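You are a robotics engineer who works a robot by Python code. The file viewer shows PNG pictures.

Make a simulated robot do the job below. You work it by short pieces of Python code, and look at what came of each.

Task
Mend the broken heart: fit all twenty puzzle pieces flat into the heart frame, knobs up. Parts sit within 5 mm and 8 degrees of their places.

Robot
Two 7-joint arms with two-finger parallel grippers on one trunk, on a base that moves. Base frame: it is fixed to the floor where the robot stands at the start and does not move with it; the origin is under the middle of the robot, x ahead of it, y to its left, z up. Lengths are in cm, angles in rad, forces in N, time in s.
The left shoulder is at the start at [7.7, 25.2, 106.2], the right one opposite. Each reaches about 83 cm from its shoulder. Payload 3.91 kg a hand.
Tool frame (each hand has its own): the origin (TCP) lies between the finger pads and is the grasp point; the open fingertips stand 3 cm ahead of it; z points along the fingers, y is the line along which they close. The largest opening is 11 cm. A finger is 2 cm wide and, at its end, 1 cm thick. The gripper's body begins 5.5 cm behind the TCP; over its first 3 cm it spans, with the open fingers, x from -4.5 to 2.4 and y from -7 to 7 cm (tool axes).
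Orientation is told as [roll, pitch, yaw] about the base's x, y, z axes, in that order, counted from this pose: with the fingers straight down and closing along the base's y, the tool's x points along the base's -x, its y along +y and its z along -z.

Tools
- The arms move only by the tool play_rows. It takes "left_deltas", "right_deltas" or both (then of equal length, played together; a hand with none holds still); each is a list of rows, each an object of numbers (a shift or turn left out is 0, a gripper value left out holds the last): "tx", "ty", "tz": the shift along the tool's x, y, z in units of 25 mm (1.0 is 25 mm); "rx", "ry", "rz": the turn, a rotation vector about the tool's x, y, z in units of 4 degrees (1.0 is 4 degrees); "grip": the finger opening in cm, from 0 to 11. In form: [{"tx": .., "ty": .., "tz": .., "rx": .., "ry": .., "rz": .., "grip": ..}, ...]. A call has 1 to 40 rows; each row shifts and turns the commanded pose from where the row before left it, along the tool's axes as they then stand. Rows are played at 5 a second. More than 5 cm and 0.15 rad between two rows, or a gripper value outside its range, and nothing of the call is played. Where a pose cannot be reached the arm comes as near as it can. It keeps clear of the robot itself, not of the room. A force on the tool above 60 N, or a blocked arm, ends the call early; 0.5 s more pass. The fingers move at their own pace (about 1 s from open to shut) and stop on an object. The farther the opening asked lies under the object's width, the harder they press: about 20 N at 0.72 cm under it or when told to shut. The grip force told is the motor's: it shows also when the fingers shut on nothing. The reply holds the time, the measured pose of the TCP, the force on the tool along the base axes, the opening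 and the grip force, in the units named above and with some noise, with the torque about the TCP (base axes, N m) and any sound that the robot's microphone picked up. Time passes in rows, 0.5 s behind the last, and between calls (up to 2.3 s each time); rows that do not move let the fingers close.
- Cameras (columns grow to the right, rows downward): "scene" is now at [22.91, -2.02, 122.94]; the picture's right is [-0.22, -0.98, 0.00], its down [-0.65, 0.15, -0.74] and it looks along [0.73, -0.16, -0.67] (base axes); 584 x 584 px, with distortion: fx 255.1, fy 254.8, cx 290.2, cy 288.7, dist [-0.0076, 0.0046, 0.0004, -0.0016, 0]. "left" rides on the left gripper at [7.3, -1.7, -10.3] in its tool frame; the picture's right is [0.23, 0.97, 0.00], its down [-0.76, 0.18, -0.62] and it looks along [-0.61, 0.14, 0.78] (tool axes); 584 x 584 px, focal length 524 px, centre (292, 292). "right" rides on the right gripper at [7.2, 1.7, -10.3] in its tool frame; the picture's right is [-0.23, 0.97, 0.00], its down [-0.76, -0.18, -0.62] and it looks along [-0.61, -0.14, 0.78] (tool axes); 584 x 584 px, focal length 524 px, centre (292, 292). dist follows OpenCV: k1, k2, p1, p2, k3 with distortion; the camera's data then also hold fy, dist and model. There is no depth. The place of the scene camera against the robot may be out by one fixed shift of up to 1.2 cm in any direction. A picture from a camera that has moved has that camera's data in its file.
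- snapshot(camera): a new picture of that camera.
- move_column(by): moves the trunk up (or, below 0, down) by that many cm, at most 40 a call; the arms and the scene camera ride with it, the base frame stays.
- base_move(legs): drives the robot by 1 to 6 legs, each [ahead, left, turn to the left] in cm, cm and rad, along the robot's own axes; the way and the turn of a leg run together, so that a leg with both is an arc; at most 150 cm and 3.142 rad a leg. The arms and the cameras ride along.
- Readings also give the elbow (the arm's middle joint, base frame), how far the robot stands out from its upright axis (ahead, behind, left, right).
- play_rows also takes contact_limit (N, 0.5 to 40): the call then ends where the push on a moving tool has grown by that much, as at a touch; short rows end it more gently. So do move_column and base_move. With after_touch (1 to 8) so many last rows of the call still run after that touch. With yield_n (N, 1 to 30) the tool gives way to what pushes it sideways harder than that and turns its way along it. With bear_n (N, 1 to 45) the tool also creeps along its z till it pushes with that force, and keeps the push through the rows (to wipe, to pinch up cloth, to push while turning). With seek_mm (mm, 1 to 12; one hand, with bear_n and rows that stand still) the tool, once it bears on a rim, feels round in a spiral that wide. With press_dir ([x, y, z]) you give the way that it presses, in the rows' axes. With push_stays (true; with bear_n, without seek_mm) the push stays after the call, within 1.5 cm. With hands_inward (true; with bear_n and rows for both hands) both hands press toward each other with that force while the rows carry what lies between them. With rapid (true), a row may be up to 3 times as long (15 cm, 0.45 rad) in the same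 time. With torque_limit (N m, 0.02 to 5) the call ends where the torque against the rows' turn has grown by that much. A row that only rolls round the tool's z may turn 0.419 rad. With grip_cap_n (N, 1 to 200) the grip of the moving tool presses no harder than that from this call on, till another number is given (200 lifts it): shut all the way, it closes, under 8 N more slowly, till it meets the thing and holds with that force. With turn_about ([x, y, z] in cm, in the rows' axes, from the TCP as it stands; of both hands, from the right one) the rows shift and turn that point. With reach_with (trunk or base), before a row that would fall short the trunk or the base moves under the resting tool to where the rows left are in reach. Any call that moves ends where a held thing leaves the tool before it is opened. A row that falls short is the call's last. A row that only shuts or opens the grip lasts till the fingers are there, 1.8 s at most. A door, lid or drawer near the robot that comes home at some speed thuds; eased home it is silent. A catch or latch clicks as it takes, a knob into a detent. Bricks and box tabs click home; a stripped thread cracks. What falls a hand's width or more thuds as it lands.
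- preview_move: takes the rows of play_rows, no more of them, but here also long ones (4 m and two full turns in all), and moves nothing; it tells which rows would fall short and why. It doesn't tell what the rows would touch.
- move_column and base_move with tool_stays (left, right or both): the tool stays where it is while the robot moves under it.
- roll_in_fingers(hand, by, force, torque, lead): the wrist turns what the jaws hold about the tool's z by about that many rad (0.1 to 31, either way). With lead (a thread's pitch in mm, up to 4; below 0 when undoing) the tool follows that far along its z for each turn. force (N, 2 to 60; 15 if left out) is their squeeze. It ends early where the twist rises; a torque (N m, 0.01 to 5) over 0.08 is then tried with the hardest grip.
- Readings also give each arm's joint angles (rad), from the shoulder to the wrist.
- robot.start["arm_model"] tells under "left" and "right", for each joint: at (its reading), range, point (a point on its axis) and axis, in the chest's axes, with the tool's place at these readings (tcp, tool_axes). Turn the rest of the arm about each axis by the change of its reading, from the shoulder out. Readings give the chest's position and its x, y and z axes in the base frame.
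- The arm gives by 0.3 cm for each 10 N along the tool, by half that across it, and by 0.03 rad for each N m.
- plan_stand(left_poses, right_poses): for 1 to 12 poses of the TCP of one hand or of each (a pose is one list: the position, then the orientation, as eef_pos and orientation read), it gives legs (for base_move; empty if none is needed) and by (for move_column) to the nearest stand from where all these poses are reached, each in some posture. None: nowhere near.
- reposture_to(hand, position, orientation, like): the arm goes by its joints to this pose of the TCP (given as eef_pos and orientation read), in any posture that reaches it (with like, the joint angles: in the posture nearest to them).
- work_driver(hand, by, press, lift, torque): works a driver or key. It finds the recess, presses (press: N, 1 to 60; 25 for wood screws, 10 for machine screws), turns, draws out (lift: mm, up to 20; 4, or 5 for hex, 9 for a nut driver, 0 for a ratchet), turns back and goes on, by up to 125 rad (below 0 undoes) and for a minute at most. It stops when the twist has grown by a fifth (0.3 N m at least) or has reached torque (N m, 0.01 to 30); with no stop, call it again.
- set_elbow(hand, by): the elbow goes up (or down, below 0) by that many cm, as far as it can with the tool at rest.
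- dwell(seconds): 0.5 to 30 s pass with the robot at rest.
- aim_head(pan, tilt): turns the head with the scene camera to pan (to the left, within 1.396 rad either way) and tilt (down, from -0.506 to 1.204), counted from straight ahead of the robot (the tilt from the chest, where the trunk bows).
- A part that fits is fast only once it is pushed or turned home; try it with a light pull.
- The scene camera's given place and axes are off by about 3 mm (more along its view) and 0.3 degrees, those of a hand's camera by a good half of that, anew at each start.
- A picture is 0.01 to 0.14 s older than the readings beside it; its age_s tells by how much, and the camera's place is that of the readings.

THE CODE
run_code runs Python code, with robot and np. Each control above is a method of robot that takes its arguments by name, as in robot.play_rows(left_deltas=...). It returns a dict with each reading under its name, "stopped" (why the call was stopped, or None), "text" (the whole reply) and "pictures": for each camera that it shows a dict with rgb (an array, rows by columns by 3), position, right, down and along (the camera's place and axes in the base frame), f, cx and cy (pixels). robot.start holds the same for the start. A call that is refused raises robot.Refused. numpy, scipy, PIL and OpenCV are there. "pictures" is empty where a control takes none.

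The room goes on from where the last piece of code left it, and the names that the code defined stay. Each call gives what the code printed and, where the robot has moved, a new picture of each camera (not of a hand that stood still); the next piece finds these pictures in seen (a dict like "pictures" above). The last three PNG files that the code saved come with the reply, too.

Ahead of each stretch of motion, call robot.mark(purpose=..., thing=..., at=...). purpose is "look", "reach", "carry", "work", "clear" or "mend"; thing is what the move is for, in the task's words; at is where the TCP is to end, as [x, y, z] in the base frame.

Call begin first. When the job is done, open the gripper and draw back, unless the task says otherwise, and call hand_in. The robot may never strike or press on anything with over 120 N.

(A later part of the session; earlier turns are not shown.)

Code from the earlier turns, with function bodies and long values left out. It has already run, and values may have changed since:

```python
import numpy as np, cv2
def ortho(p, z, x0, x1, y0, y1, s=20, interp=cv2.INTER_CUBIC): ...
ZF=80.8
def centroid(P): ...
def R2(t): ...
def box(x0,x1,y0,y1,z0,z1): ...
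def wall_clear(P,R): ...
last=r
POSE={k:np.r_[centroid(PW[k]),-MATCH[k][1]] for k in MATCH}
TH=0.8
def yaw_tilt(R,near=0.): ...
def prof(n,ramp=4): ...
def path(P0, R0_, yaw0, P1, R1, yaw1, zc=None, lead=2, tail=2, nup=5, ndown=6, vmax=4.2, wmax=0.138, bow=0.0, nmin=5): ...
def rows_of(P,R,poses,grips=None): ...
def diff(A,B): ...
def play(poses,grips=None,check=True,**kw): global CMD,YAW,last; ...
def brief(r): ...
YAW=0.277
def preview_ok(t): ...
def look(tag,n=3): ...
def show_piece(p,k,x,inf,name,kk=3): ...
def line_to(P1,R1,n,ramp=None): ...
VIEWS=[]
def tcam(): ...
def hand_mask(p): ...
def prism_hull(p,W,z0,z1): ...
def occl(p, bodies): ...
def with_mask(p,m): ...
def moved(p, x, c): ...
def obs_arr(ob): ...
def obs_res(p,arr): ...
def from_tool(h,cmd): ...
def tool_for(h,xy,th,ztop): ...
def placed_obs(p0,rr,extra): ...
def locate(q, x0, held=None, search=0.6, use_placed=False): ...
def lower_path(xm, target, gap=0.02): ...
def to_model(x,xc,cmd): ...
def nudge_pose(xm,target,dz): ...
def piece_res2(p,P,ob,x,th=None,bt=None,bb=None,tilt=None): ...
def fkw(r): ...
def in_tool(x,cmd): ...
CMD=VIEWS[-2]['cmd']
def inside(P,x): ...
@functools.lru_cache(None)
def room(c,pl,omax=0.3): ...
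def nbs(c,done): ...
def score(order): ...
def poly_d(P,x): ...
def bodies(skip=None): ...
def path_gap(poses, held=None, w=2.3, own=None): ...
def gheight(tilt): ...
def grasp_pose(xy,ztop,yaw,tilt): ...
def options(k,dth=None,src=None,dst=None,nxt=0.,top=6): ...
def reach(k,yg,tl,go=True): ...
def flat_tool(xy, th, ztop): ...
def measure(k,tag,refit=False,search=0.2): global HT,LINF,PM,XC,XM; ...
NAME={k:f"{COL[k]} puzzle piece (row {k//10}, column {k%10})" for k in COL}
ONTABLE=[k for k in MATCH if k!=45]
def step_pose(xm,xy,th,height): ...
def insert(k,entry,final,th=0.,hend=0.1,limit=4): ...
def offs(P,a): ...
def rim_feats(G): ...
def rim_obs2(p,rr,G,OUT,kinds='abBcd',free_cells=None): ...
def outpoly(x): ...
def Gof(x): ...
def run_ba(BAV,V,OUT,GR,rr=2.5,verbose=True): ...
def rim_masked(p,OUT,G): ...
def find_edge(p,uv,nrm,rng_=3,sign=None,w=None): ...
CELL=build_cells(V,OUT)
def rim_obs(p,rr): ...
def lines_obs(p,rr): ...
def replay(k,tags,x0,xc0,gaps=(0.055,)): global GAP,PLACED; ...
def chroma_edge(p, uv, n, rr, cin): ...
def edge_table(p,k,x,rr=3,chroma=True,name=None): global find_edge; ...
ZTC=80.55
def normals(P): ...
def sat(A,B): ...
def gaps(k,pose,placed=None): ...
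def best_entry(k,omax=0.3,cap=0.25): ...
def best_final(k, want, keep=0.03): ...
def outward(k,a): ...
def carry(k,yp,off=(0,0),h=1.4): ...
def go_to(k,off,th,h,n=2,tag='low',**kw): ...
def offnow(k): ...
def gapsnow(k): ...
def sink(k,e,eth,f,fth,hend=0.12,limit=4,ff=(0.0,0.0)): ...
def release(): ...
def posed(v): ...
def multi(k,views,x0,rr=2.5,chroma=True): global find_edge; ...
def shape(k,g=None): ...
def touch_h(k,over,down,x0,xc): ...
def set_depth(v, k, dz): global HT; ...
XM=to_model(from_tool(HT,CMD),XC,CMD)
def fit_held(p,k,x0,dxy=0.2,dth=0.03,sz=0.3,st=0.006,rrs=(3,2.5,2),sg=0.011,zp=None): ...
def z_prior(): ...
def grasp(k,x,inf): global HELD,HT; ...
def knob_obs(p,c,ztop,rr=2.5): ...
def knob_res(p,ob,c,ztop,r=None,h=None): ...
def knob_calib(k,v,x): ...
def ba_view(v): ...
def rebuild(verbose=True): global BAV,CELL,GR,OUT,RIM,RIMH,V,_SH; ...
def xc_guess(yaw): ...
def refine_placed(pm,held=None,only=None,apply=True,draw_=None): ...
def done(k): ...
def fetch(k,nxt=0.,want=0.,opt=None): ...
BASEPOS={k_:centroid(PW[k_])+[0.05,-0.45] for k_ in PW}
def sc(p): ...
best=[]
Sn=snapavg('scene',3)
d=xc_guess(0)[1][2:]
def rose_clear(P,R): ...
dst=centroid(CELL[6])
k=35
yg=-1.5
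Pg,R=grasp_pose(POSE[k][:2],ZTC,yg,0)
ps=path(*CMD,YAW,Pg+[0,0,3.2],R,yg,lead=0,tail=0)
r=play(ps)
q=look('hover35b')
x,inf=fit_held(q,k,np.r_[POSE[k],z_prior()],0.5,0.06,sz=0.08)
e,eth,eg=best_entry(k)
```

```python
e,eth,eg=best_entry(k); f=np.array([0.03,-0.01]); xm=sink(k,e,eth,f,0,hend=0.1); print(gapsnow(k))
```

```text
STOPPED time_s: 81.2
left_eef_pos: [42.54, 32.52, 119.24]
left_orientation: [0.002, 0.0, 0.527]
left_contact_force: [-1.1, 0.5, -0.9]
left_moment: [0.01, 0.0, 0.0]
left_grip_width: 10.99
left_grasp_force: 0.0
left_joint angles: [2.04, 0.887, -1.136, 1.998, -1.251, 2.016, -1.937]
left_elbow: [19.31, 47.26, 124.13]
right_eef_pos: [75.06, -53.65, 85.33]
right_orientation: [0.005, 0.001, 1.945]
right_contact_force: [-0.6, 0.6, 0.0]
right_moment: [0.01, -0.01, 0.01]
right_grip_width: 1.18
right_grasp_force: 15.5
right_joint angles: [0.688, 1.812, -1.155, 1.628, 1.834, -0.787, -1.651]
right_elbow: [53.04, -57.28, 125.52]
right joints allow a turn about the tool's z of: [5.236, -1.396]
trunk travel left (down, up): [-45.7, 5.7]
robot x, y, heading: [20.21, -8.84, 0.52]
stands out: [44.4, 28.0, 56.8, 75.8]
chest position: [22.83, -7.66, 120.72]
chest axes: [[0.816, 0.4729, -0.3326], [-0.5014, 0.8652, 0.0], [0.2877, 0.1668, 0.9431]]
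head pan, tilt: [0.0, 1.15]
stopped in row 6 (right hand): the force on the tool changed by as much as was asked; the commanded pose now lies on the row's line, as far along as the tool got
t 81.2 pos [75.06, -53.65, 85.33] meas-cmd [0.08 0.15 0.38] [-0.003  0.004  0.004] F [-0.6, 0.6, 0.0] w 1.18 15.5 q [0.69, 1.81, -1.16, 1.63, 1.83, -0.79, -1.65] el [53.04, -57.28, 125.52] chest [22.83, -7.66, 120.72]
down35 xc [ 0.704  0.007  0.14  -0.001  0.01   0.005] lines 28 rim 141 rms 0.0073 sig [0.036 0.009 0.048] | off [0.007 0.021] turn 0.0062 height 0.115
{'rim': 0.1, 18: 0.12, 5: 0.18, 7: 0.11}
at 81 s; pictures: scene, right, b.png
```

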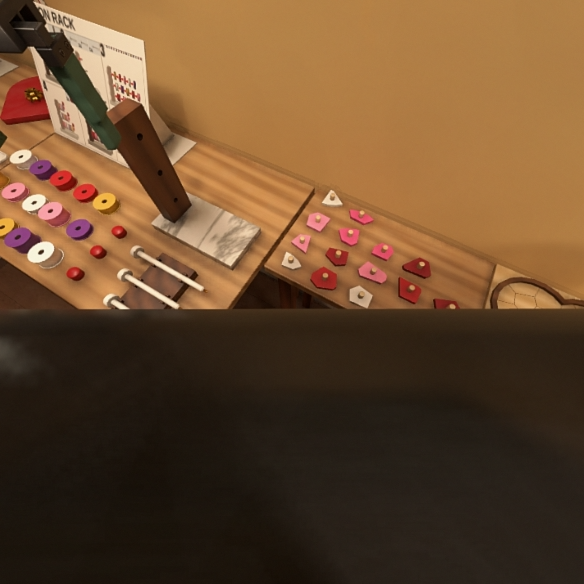

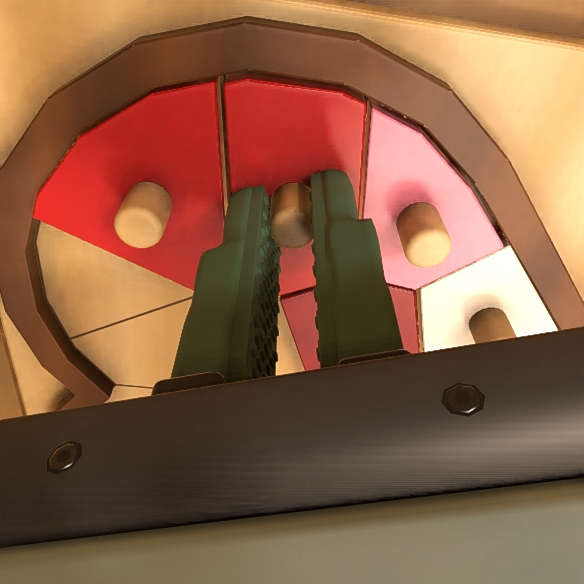

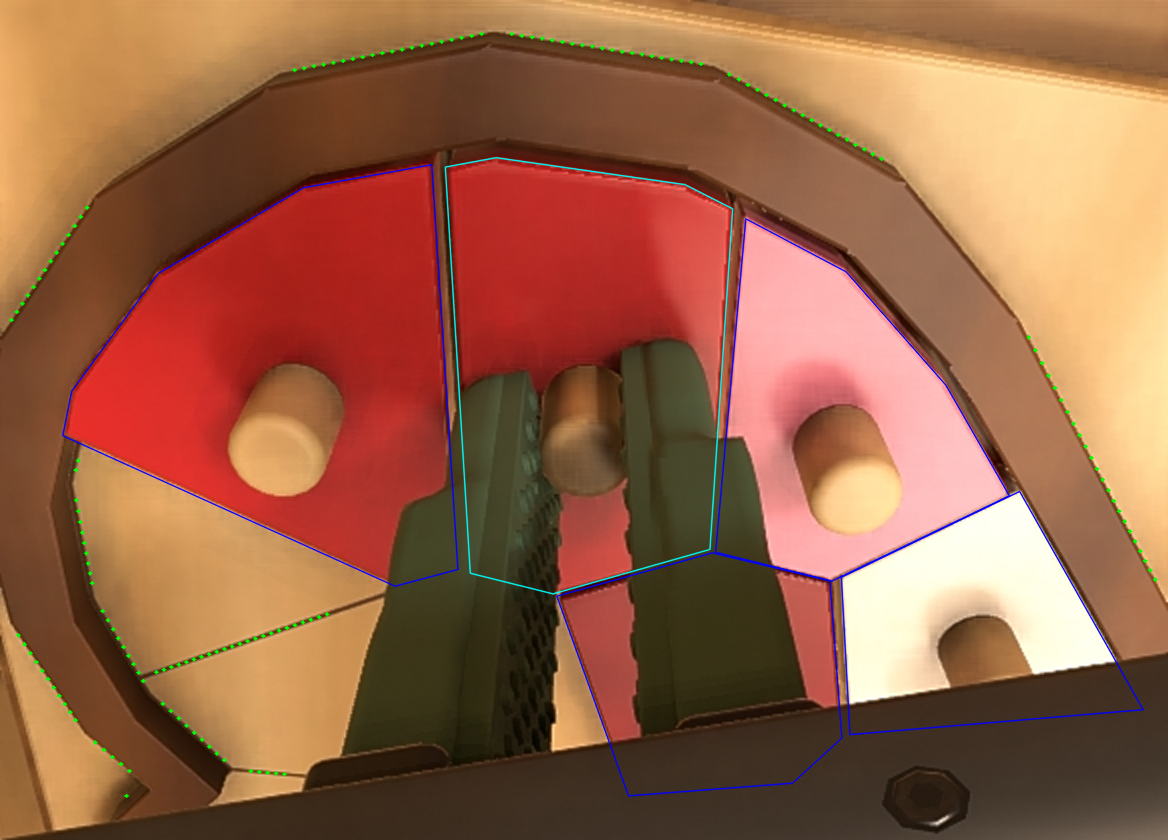

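```python
src=r'''
OREF=ortho(sc(Sn),80.7,55,88,-32,20,10)
def scene_check():
    o=ortho(sc(robot.snapshot(camera='scene')['pictures']['scene']),80.7,55,88,-32,20,10); out={}
    for k in ONTABLE:
        c=int((20-BASEPOS[k][1]-0.45)*10); r_=int((88-BASEPOS[k][0])*10); 
        a=OREF[max(r_-30,0):r_+30,max(c-34,0):c+34].astype(np.float32); b=o[max(r_-42,0):r_+42,max(c-46,0):c+46].astype(np.float32)
        ch=lambda im:(im[...,0]-im[...,1]+im[...,2])/(im.sum(2)+30)
        m=cv2.matchTemplate(ch(b),ch(a),cv2.TM_CCOEFF_NORMED); i,j=np.unravel_index(m.argmax(),m.shape)
        sh=np.hypot(i-(max(r_-30,0)-max(r_-42,0)),j-(max(c-34,0)-max(c-46,0)))/10
        if m.max()<0.85 or sh>0.45: out[k]=(round(float(m.max()),2),round(float(sh),1))
    return out
def play(poses,grips=None,check=True,**kw):
    global CMD,last,YAW
    rows=rows_of(*CMD,poses,grips)
    wc=min(wall_clear(*p) for p in poses); assert wc>0.6,('wall',wc)
    assert min(rose_clear(*p) for p in poses)>1.5
    if check:
        t=robot.preview_move(right_deltas=rows)['text']
        if not preview_ok(t): raise RuntimeError(t)
    r=robot.play_rows(right_deltas=rows,**kw); last=r; seq=[CMD]+list(poses); n=len(poses)
    if r['stopped']:
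        print('STOPPED',r['text'].split('\n')[-1]); import re
        m=re.search(r'row (\d+)',r['text'].split('\n')[-1]); n=int(m.group(1))-1 if m else 0
    for p in seq[:n+1]: YAW=yaw_tilt(p[1],YAW)[0]
    CMD=seq[n]
    extra=[l for l in r['text'].split('\n') if 'sound' in l or 'heard' in l or 'short' in l]
    if extra: print(extra)
    return r
'''
open('lib31.py','w').write(src); exec(src)
CMD=(CMD[0]+[0,0,0.08],CMD[1]); XM[2]=0.003
done(35); ch=scene_check(); print(ch)
assert 24 not in ch
k=24; fetch(k,nxt=-0.7)
```

```text
placed 35 in 6 [0.007 0.021] 0.003 {'rim': 0.1, 18: 0.13, 5: 0.19, 7: 0.12} count 5
{41: (0.81, 0.1), 15: (0.39, 1.7)}
plan (3.02, 1.6, 0.0, -0.7, 13.61)
reach 24 17 rows, bow 0 gap (0.53, ('finger-knob', 35, 0))
t 85.1 pos [67.61, -12.74, 87.97] meas-cmd [0.05 0.27 0.02] [-0.007  0.005  0.003] F [0.5, 0.1, 0.1] w 2.26 0.0 q [0.93, 0.89, -0.81, 2.11, 1.05, -1.78, -0.14] el [61.78, -42.42, 102.56] chest [22.87, -7.49, 120.57]
seen [ 67.689 -13.217   2.322  80.507   0.002   0.001] expected [ 67.558 -13.007   2.304] 111 0.0206
t 86.7 pos [67.64, -13.07, 83.93] meas-cmd [-0.05  0.15  0.02] [-0.005  0.005  0.004] F [0.4, 0.0, -0.9] w 1.21 16.8 q [0.87, 0.89, -0.84, 2.05, 0.98, -1.68, -0.18] el [60.92, -43.01, 101.62] chest [22.87, -7.5, 120.57]
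held [ 67.717 -12.995   2.314  80.576   0.005   0.002] by size 80.46 by table 80.63 83 0.0185 -0.013
carry 24 25 rows, bow 0 gap (2.59, ('piece-piece', 23, 0))
t 92.0 pos [62.53, -44.41, 86.47] meas-cmd [ 0.   -0.06  0.15] [-0.006  0.009  0.004] F [-1.0, 0.3, -0.6] w 1.21 16.7 q [0.49, 2.03, -1.15, 2.24, 1.34, -0.55, 1.71] el [52.16, -55.46, 132.14] chest [22.88, -7.5, 120.57]
in hand [ 0.037  0.017 -0.002 -0.002] [-0.002 -0.004] 83 0.0123 -0.006
over24 xc [ 0.349  0.205  0.053 -0.004  0.009  0.003] lines 125 rim 162 rms 0.0045 sig [0.01  0.021 0.03 ] | off [ 0.158 -0.077] turn 0.0012 height 1.442
entry [0.261 0.001] -2.5168501772546158e-05 {'rim': 0.26} now {'rim': 0.13}
at 92 s; pictures: scene, right, a.png, b.png
```

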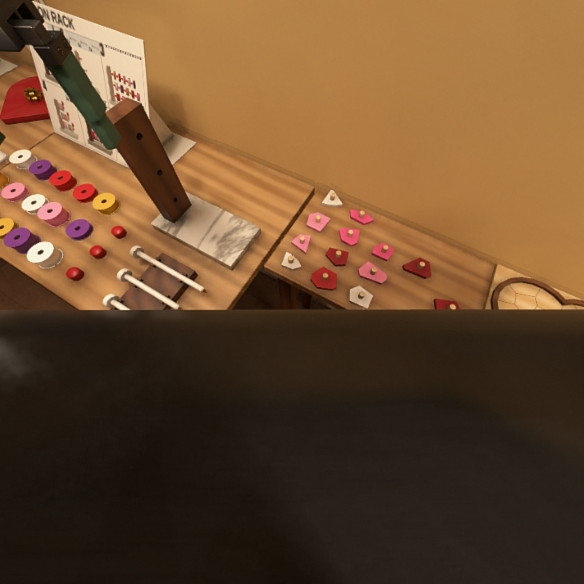

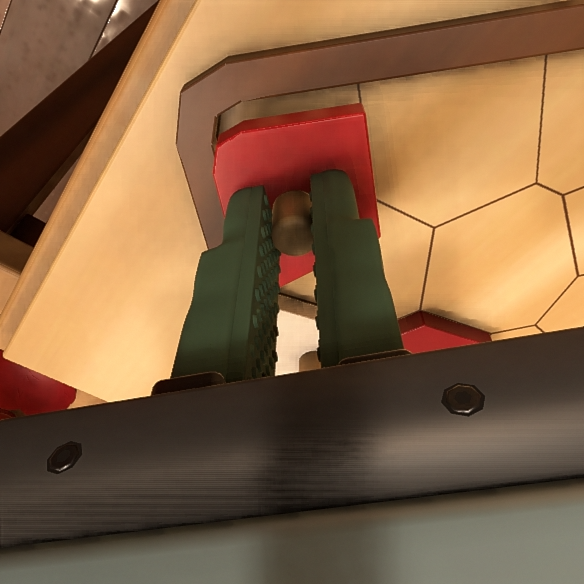

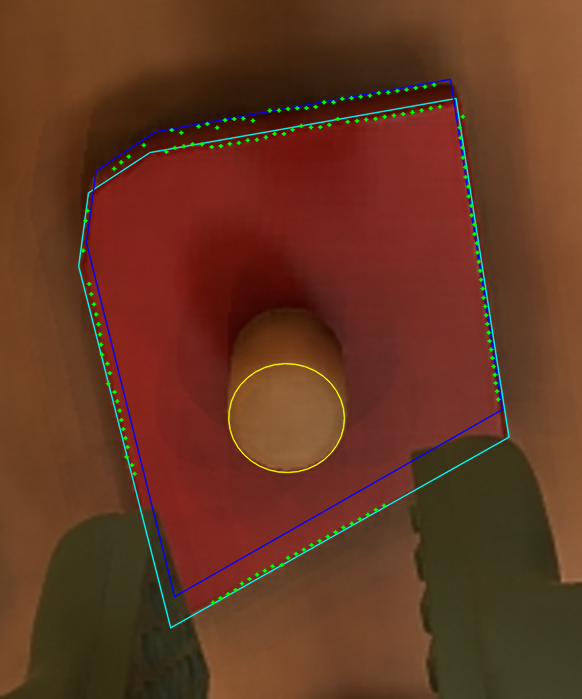

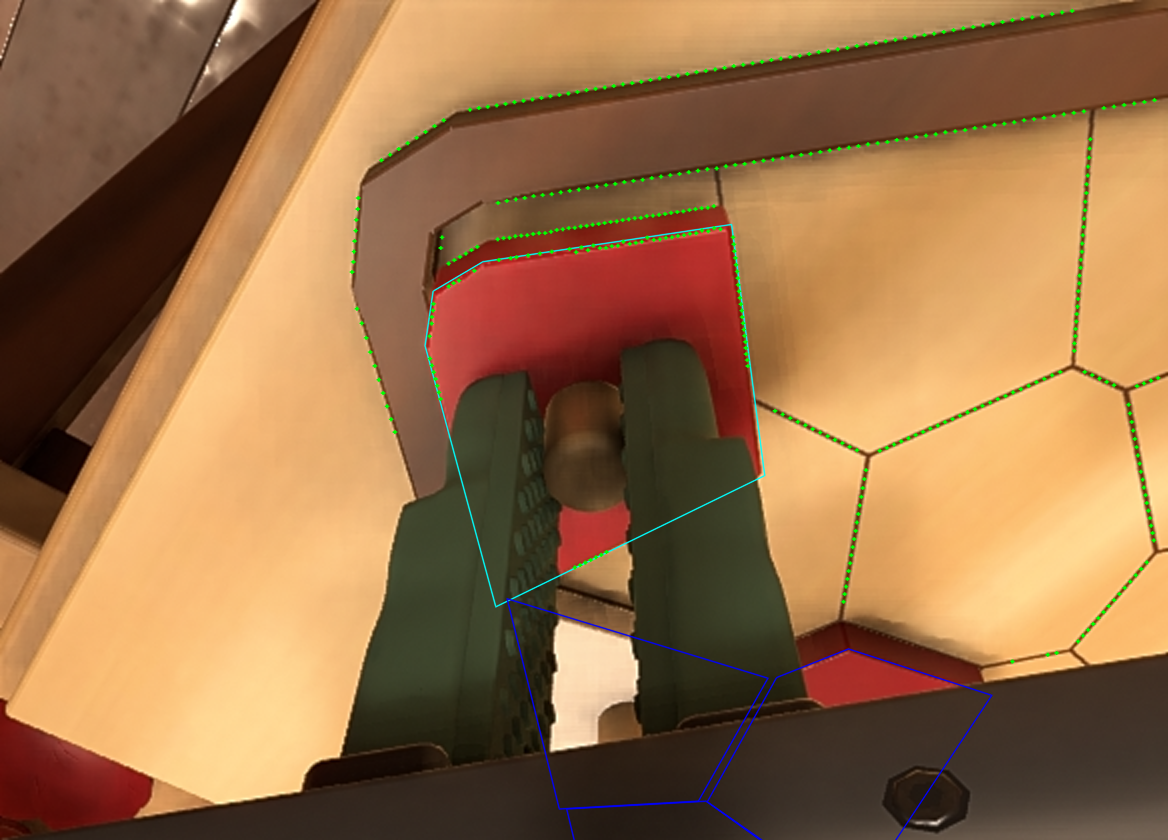

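```python
xm=sink(k,np.array([0.22,0]),0,np.array([-0.07,0]),0,hend=0.12); print(gapsnow(k))
```

```text
t 93.7 pos [62.42, -44.32, 85.12] meas-cmd [ 0.12 -0.05  0.12] [-0.007  0.005  0.008] F [1.1, -1.8, 1.1] w 1.21 16.8 q [0.48, 1.99, -1.16, 2.22, 1.27, -0.55, 1.77] el [52.91, -56.09, 130.54] chest [22.89, -7.52, 120.57]
down24 xc [ 0.367  0.312  0.078 -0.005  0.009  0.005] lines 90 rim 140 rms 0.0035 sig [0.011 0.019 0.03 ] | off [-0.05   0.107] turn 0.0019 height 0.145
{'rim': -0.04}
at 94 s; pictures: scene, right, b.png
```

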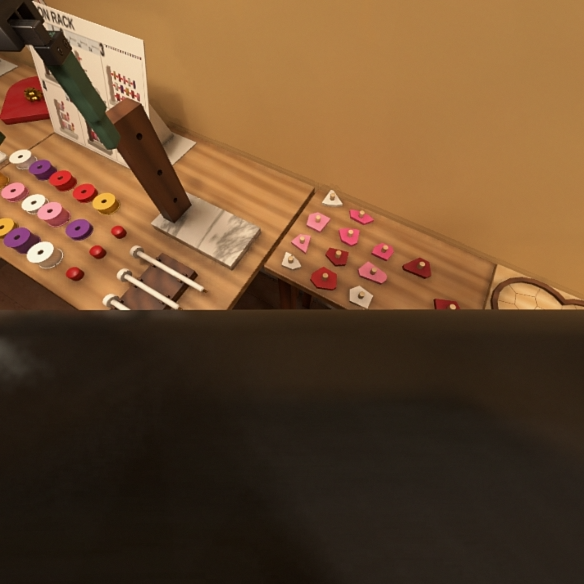

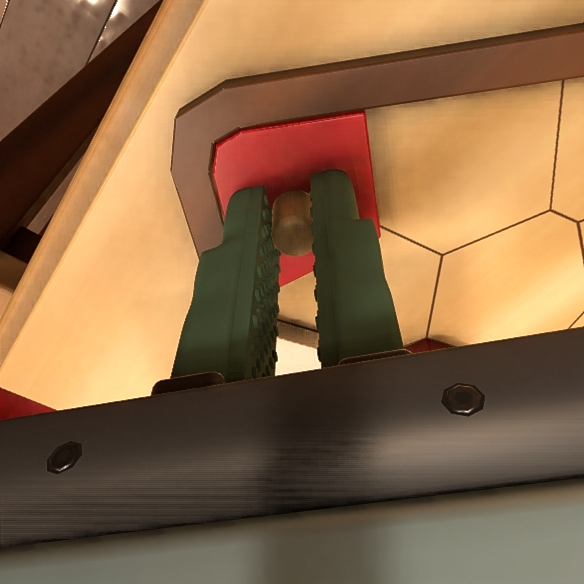

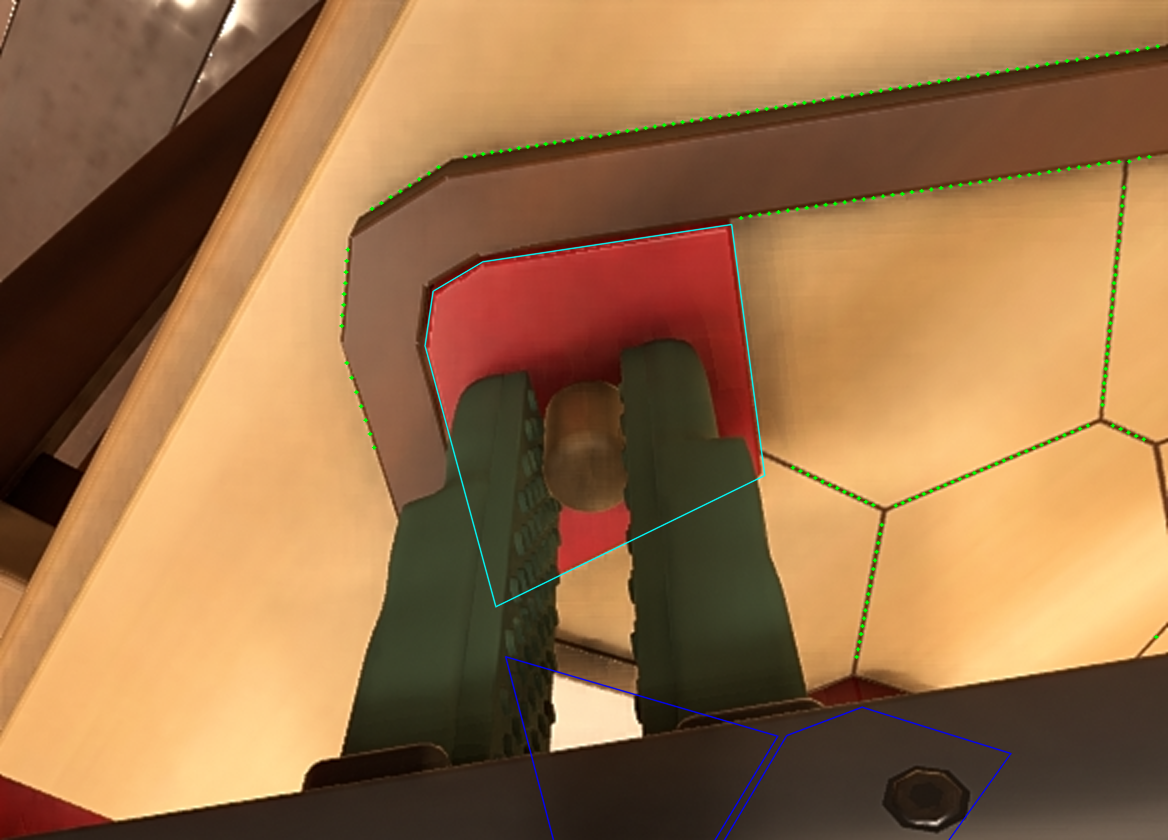

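```python
XM[:2]+=[0.03,-0.035]; done(24); ch=scene_check(); print(ch,best_entry(34))
k=34; assert k not in ch; fetch(k,nxt=0.0)
```

```text
placed 24 in 10 [-0.02   0.072] 0.0019 {'rim': 0.01} count 6
{41: (0.79, 0.1), 15: (0.37, 1.6)} (array([-0.021,  0.062]), np.float64(4.243991864383024e-05), {'rim': 0.11, 18: 0.09, 8: 0.11, 10: 0.09})
plan (2.82, -0.75, 0.0, 1.01, 5.64)
reach 34 15 rows, bow 0 gap (0.54, ('finger-knob', 24, 0))
t 97.2 pos [75.07, -13.32, 87.91] meas-cmd [ 0.22  0.05 -0.04] [-0.004  0.006  0.002] F [0.1, 0.1, 0.4] w 2.33 0.1 q [0.97, 0.85, -0.72, 1.86, 1.04, -1.77, 1.98] el [62.38, -40.99, 102.57] chest [22.88, -7.58, 120.83]
seen [ 74.741 -13.353  -1.784  80.591  -0.001  -0.001] expected [ 74.846 -13.365  -1.763] 32 0.0248
Traceback (most recent call last):
  File "code78", line 3, in <module>
    k=34; assert k not in ch; fetch(k,nxt=0.0)
                              ~~~~~^^^^^^^^^^^
AssertionError
at 97 s; pictures: scene, right, a.png
```

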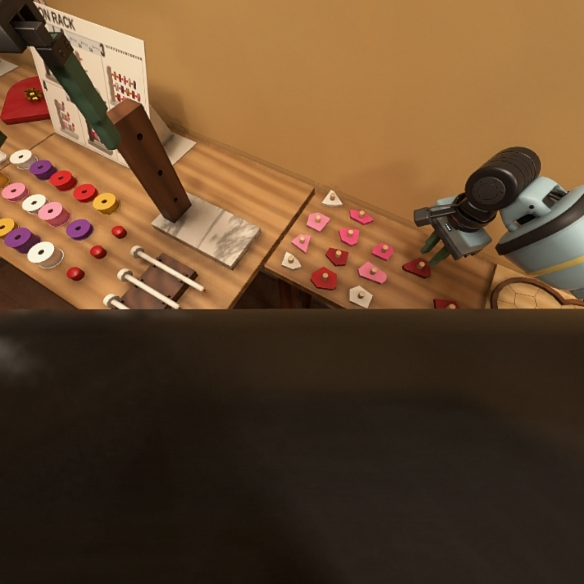

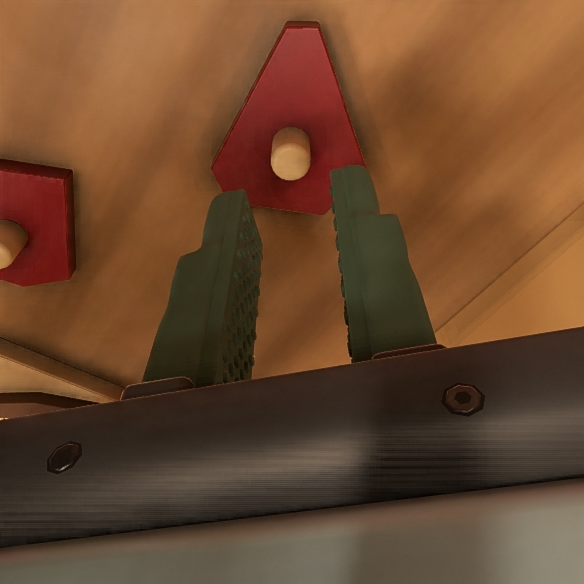

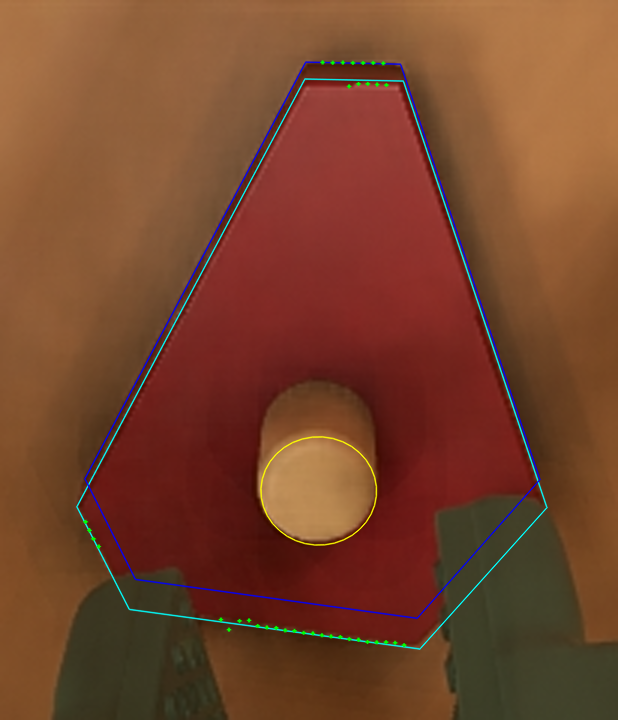

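```python
s_=open('lib17.py').read().replace("w=None):","w=None,outer=False):").replace("    off,st=peak(ts,s,rng_)\n","""    if outer:
        ok=np.abs(ts)<=rng_; mx=s[:,ok].max(1,keepdims=True); pk=np.zeros_like(s,bool); pk[:,1:-1]=(s[:,1:-1]>=s[:,:-2])&(s[:,1:-1]>s[:,2:]); pk&=(s>0.45*mx)&ok[None]
        jj=np.where(pk.any(1),len(ts)-1-np.argmax(pk[:,::-1],1),0); s=np.where((np.abs(np.arange(len(ts))[None]-jj[:,None])<=1)|~pk.any(1)[:,None],s,0)
    off,st=peak(ts,s,rng_)
""")
open('lib17.py','w').write(s_); exec(s_)
s_=open('lib5.py').read(); t_=s_[s_.index('def piece_obs('):s_.index('def piece_res(')]
t_=t_.replace("            if near and top==0 and 0.8<wpx<3: continue\n","").replace("off,s=find_edge(p,uv,n,rr)","off,s=find_edge(p,uv,n,rr,outer=not(near and top))").replace("s[k]>5]","s[k]>4]")
open('lib32.py','w').write(t_); exec(t_)
q=VIEWS[-1]; x,inf=fit_held(q,k,np.r_[POSE[k],z_prior()],0.5,0.06,sz=0.08); print(x,inf['n'],inf['rms'],inf['dg']); show_piece(q,k,x,inf,'a.png')
grasp(k,x,inf)
e,eth,eg=best_entry(k); xm=carry(k,1.03,e); print('entry',*best_entry(k),'now',gapsnow(k))
```

```text
[ 74.729 -13.371  -1.785  80.584  -0.001  -0.   ] 123 0.02531999044962556 -0.0
t 98.8 pos [74.88, -13.35, 83.88] meas-cmd [ 0.15  0.02 -0.1 ] [-0.001  0.004  0.002] F [-0.4, -0.8, 0.2] w 1.17 16.5 q [0.91, 0.83, -0.75, 1.81, 0.98, -1.68, 1.95] el [61.63, -41.03, 101.2] chest [22.87, -7.58, 120.83]
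held [ 74.755 -13.429  -1.784  80.634  -0.004  -0.002] by size 80.76 by table 80.55 114 0.0121 0.008
carry 34 21 rows, bow 0 gap (1.39, ('piece-knob', 24, 15))
t 103.3 pos [66.47, -45.95, 86.52] meas-cmd [0.06 0.03 0.19] [-0.005  0.004 -0.003] F [0.4, -0.3, -1.0] w 1.17 16.3 q [0.54, 1.98, -1.12, 2.1, 1.52, -0.62, -0.23] el [52.3, -56.26, 130.89] chest [22.89, -7.56, 120.78]
in hand [ 0.02  -0.012  0.003  0.   ] [ 0.001 -0.002] 111 0.0254 -0.012
over34 xc [ 0.416  0.054  0.058 -0.004  0.006 -0.004] lines 72 rim 92 rms 0.0063 sig [0.018 0.038 0.026] | off [-0.158  0.149] turn -0.0040 height 1.442
  cell 18 off [-0.01  0.09] 0.001 change [ 0.02  0.04 -0.  ] 40 51 0.015
  cell 7 off [0.02 0.12] -0.012 change [ 0.09 -0.01 -0.  ] 4 9 0.027
  cell 8 off [-0.01 -0.05] -0.007 change [ 0.08 -0.05  0.  ] 39 74 0.013
  cell 10 off [-0.03  0.11] -0.003 change [-0.01  0.04 -0.01] 40 75 0.014
entry [-0.025  0.071] 2.645097447293317e-06 {'rim': 0.11, 18: 0.1, 8: 0.19, 10: 0.1} now {'rim': 0.07, 18: 0.24, 8: 0.31, 10: -0.05}
at 103 s; pictures: scene, right, a.png, b.png
```

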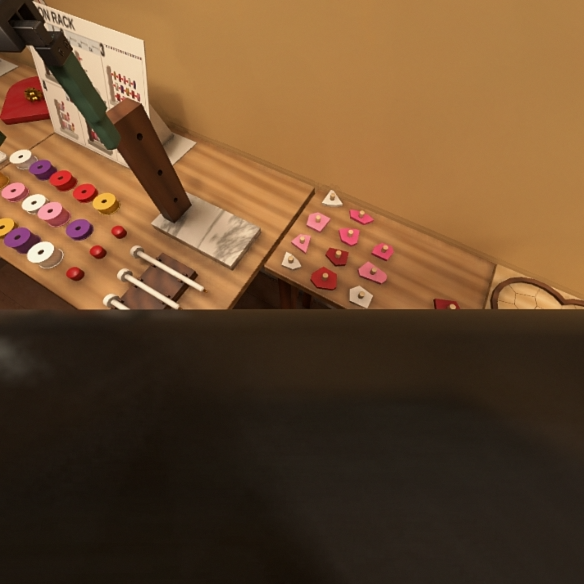

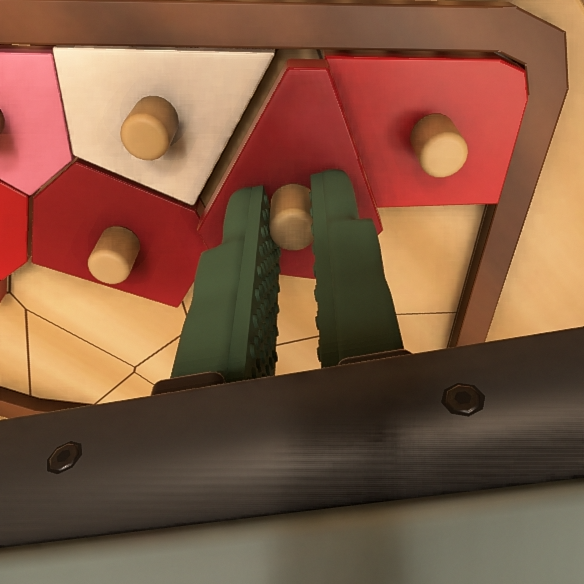

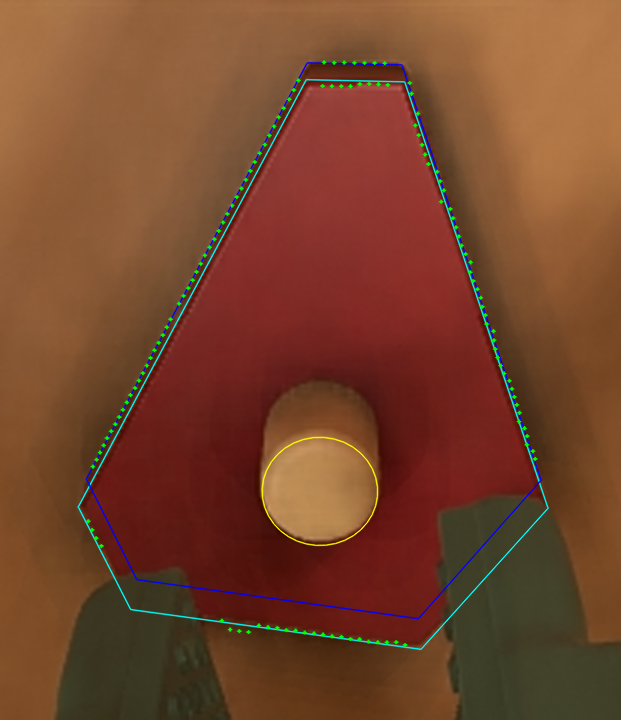

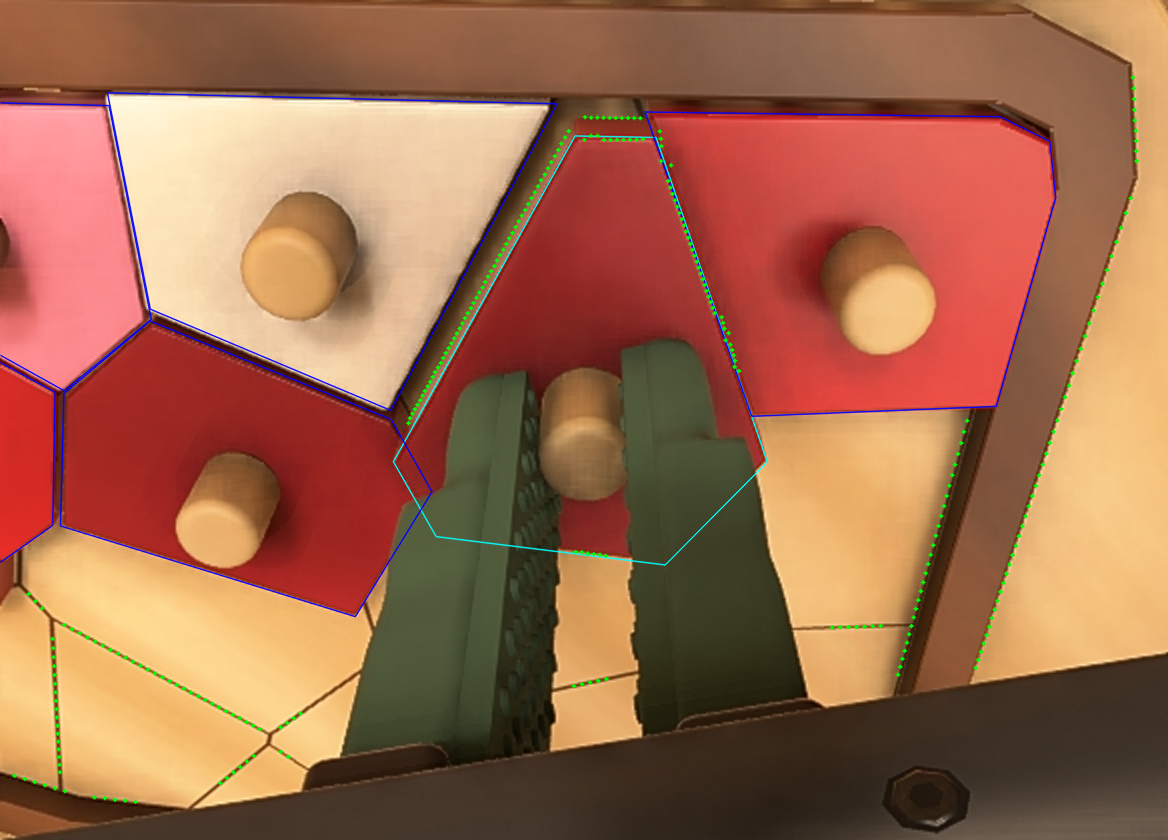

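```python
src=r'''
def tight(k,f=None,fth=0.,need=0.045,tries=2):
    for t in range(tries):
        e,eth,eg=best_entry(k); h=XM[3]-TH-ZF
        go_to(k,e,eth,1.02 if t==0 else max(0.93,h-0.06),3 if t==0 else 2); g=gaps(k,XM[:3]); print('  want',e,eg,'now',gapsnow(k))
        if min(g.values())>need or np.linalg.norm(offnow(k)-e)<0.04: break
    e,eth,eg=best_entry(k); e=offnow(k)+0.6*(e-offnow(k))
    if f is None: f,fth,fg=best_final(k,outward(k,0.06))
    xm=sink(k,e,eth,np.array(f),fth,hend=0.13); print('  final',f,gapsnow(k))
'''
open('lib33.py','w').write(src); exec(src)
tight(k)
```

```text
t 104.2 pos [66.64, -45.96, 85.97] meas-cmd [0.09 0.1  0.06] [-0.008  0.006  0.003] F [0.2, -1.1, 0.1] w 1.17 16.7 q [0.54, 1.96, -1.12, 2.08, 1.52, -0.62, -0.24] el [52.12, -56.36, 130.34] chest [22.89, -7.56, 120.78]
low34 xc [ 0.482  0.03  -0.019 -0.004  0.006  0.   ] lines 71 rim 72 rms 0.0058 sig [0.018 0.038 0.025] | off [0.041 0.046] turn 0.0042 height 0.942
  want [-0.025  0.071] {'rim': 0.11, 18: 0.1, 8: 0.19, 10: 0.1} now {'rim': 0.14, 18: 0.03, 8: 0.13, 10: 0.16}
t 104.9 pos [66.52, -46.11, 86.04] meas-cmd [ 0.04 -0.08  0.14] [-0.004  0.005  0.008] F [-0.6, 0.1, 0.0] w 1.17 16.5 q [0.54, 1.96, -1.12, 2.08, 1.51, -0.61, -0.24] el [52.12, -56.36, 130.34] chest [22.9, -7.57, 120.78]
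low34 xc [ 0.487 -0.088 -0.11  -0.002  0.007  0.006] lines 68 rim 100 rms 0.0066 sig [0.019 0.021 0.024] | off [-0.022 -0.044] turn 0.0057 height 0.840
  want [-0.025  0.071] {'rim': 0.11, 18: 0.1, 8: 0.19, 10: 0.1} now {'rim': 0.03, 18: 0.05, 8: 0.06, 10: 0.14}
t 106.4 pos [66.58, -45.85, 85.35] meas-cmd [0.12 0.17 0.16] [-0.005  0.004  0.005] F [0.6, 0.3, -0.6] w 1.17 16.1 q [0.53, 1.94, -1.12, 2.08, 1.49, -0.61, -0.21] el [52.58, -56.26, 129.54] chest [22.9, -7.57, 120.78]
down34 xc [ 0.442  0.045 -0.042 -0.002  0.007  0.004] lines 65 rim 104 rms 0.0058 sig [0.019 0.021 0.027] | off [-0.086  0.104] turn -0.0024 height 0.198
  final [-0.042 -0.029] {'rim': 0.09, 18: 0.16, 8: 0.24, 10: 0.04}
at 106 s; pictures: scene, right, b.png
```

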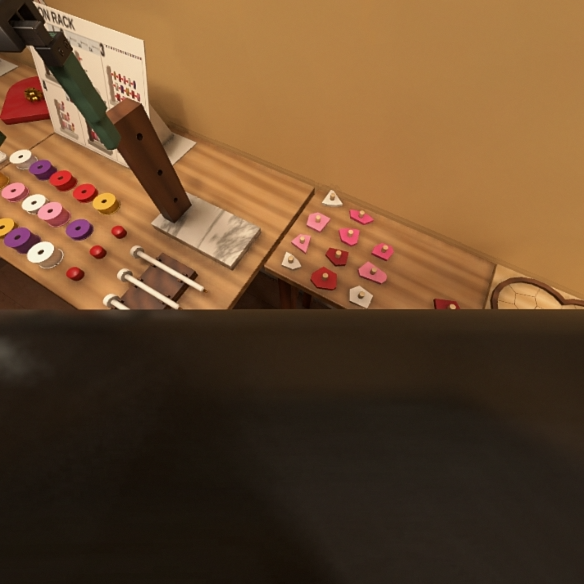

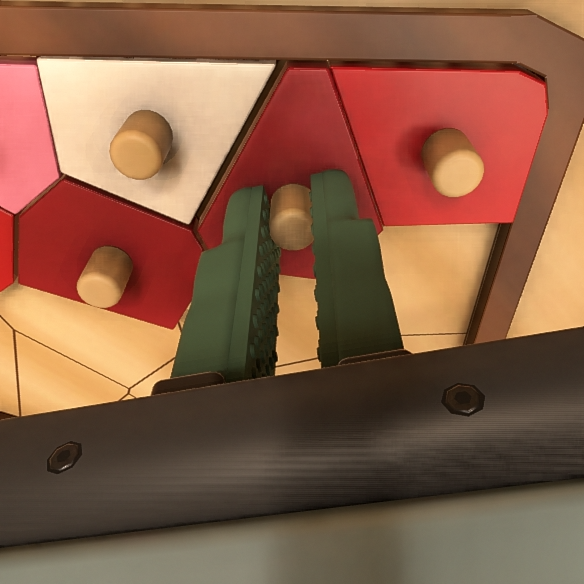

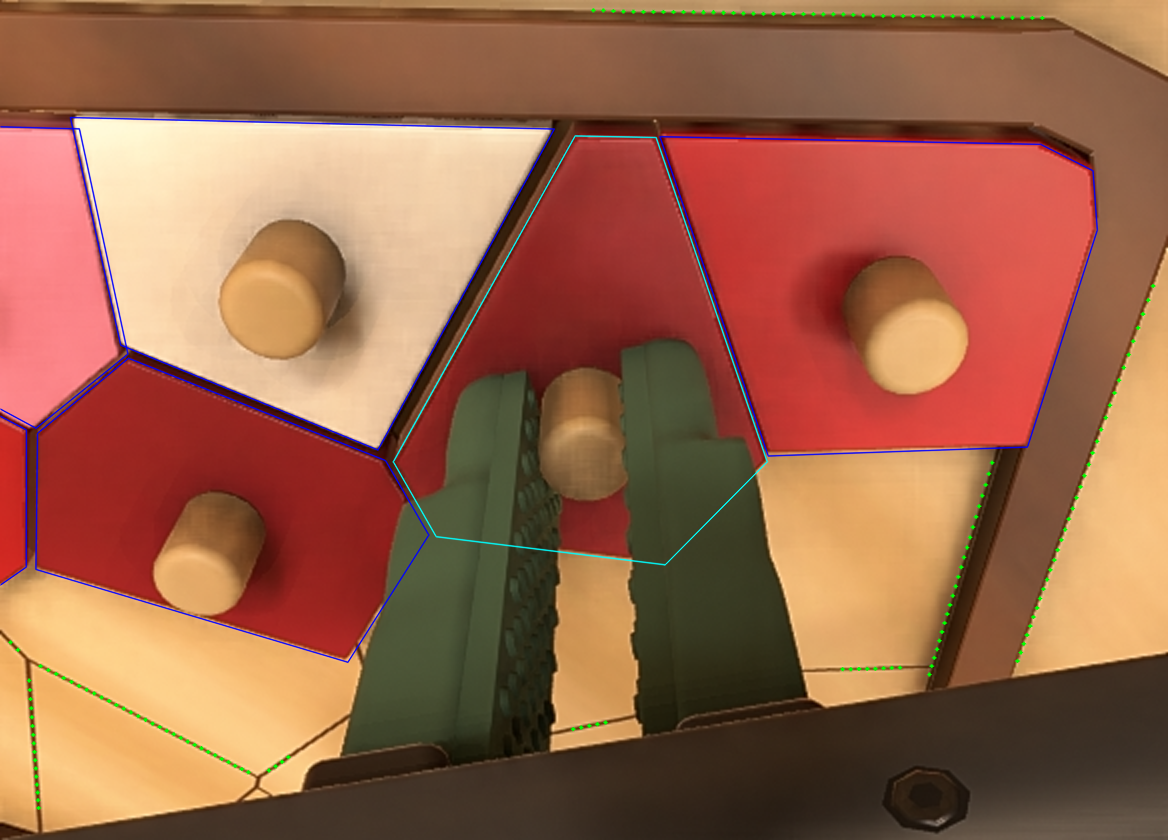

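```python
xm=go_to(k,np.array([-0.03,-0.02]),0,0.1,2,'set'); print(gapsnow(k)); refine_placed(PM,(k,XM))
print(options(42,nxt=0.0),scene_check())
```

```text
t 107.2 pos [66.48, -46.07, 85.35] meas-cmd [-0.04  0.07  0.26] [-0.005  0.004  0.003] F [0.3, -0.6, 0.3] w 1.17 16.7 q [0.53, 1.94, -1.12, 2.07, 1.5, -0.61, -0.22] el [52.81, -56.48, 129.87] chest [22.9, -7.56, 120.78]
set34 xc [ 0.445  0.024  0.027 -0.001  0.007  0.001] lines 61 rim 134 rms 0.0057 sig [0.018 0.021 0.026] | off [-0.027 -0.041] turn -0.0023 height 0.169
{'rim': 0.03, 18: 0.05, 8: 0.09, 10: 0.15}
  cell 18 off [-0.01  0.08] -0.000 change [ 0.   -0.01 -0.  ] 39 48 0.016
  cell 8 off [ 0.   -0.09] -0.009 change [ 0.01 -0.04 -0.  ] 39 78 0.012
  cell 10 off [-0.04  0.08] -0.008 change [-0.01 -0.03 -0.  ] 39 82 0.013
[(1.88, -0.15, 0.3, 0.22, 3.0), (2.06, -0.1, 0.3, 0.27, 2.82), (2.12, -0.05, 0.4, 0.32, 3.41)] {41: (0.85, 0.1), 15: (0.41, 1.7)}
at 107 s; pictures: scene, b.png
```

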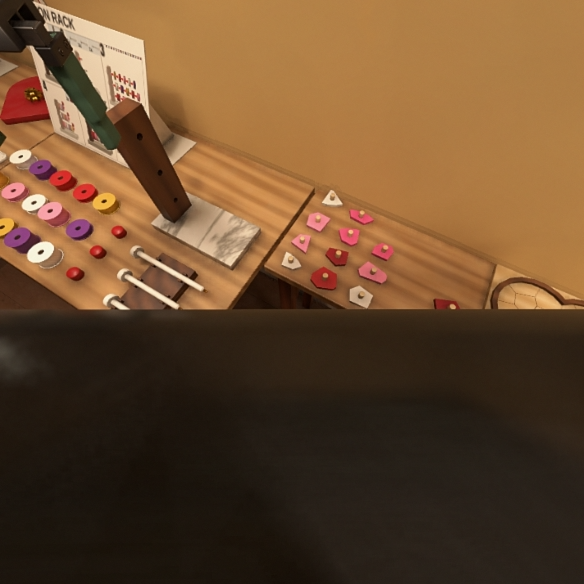

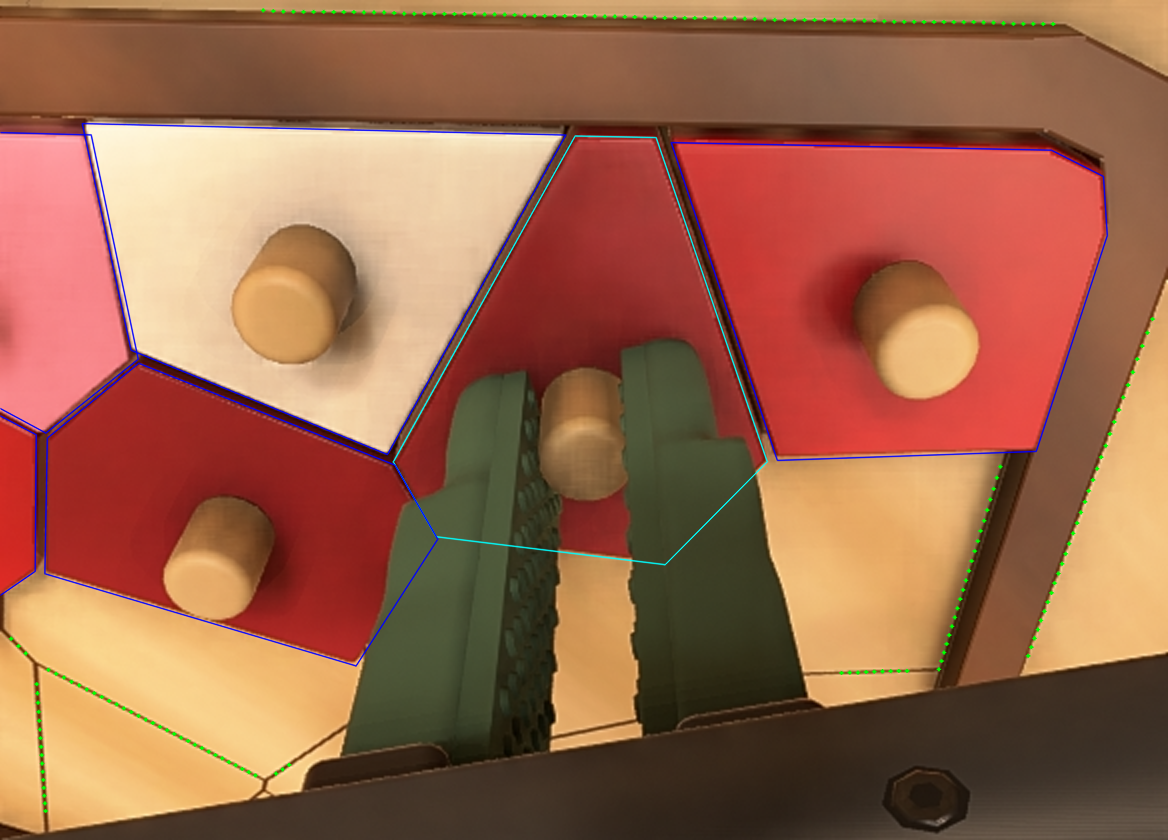

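```python
done(34); k=42; fetch(k,opt=(0,-0.12,0.27,0.25))
```

```text
placed 34 in 9 [-0.027 -0.041] -0.0023 {'rim': 0.03, 18: 0.06, 8: 0.12, 10: 0.14} count 7
plan (0, -0.12, 0.27, 0.25)
reach 42 20 rows, bow 0 gap (0.53, ('finger-knob', 34, 0))
t 111.9 pos [80.3, 5.41, 87.82] meas-cmd [-0.07  0.14 -0.25] [-0.006  0.003  0.001] F [-0.2, -0.4, -0.5] w 2.3 0.0 q [1.24, 0.32, -0.89, 1.37, 0.58, -1.74, 1.34] el [64.31, -22.19, 101.29] chest [22.87, -7.59, 120.83]
seen [82.187  5.181 -0.377 80.733  0.002 -0.009] expected [82.065  5.062 -0.367] 101 0.0338
Traceback (most recent call last):
  File "code82", line 2, in <module>
    done(34); k=42; fetch(k,opt=(0,-0.12,0.27,0.25))
                    ~~~~~^^^^^^^^^^^^^^^^^^^^^^^^^^^
AssertionError
at 112 s; pictures: scene, right, a.png
```

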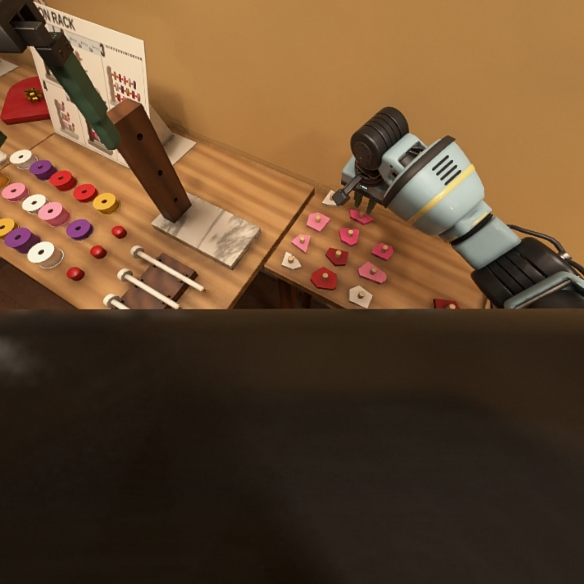

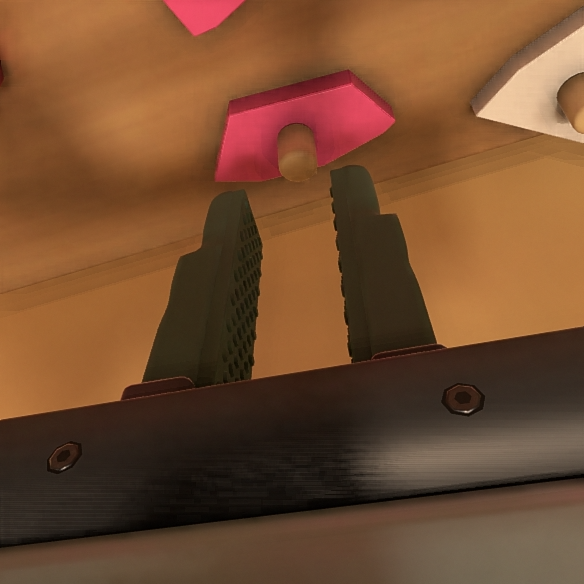

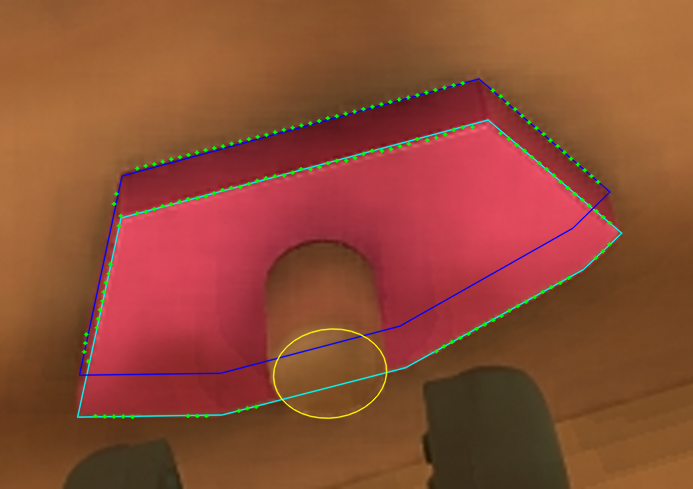

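```python
s_=open('lib32.py').read().replace("outer=not(near and top)","outer=(wpx<4)"); open('lib32.py','w').write(s_); exec(s_)
s_=open('lib25.py').read().replace("rms=float(np.sqrt(np.mean(d**2)))","rms=float(np.percentile(np.abs(d),68))"); open('lib25.py','w').write(s_); exec(s_)
q=VIEWS[-1]; x,inf=fit_held(q,k,np.r_[POSE[k],z_prior()],0.5,0.06,sz=0.08); print(x,inf['n'],inf['rms'],inf['dg'])
grasp(k,x,inf)
e,eth,eg=best_entry(k); xm=carry(k,0.25,e); print('entry',*best_entry(k),'now',gapsnow(k))
```

```text
[82.185  5.18  -0.376 80.735  0.002 -0.009] 99 0.013707747007767402 0.021
t 113.5 pos [81.42, 5.32, 84.01] meas-cmd [-0.13  0.06 -0.24] [-0.004  0.     0.004] F [-0.3, -0.6, 0.8] w 1.16 16.1 q [1.22, 0.3, -0.91, 1.26, 0.55, -1.63, 1.3] el [63.62, -21.86, 100.62] chest [22.87, -7.58, 120.83]
held [82.163  5.177 -0.381 80.716  0.005 -0.004] by size 80.77 by table 80.67 96 0.0118 0.014
carry 42 18 rows, bow 0 gap (2.56, ('piece-piece', 41, 0))
t 117.4 pos [80.52, -36.32, 86.57] meas-cmd [ 0.01 -0.01  0.06] [-0.005  0.004 -0.003] F [0.4, 0.0, 0.5] w 1.16 15.4 q [0.44, 1.6, -0.61, 1.88, 1.24, -0.87, 0.71] el [55.81, -55.99, 120.07] chest [22.74, -7.64, 120.88]
in hand [-0.008 -0.006 -0.     0.007] [ 0.006 -0.002] 97 0.0076 0.016
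over42 xc [ 0.31   0.124 -0.154 -0.002  0.008 -0.005] lines 154 rim 138 rms 0.004 sig [0.013 0.008 0.013] | off [-0.311 -0.079] turn -0.0052 height 1.232
entry [-0.186 -0.095] 8.779301634692931e-06 {'rim': 0.27} now {'rim': 0.31}
at 117 s; pictures: scene, right, b.png
```

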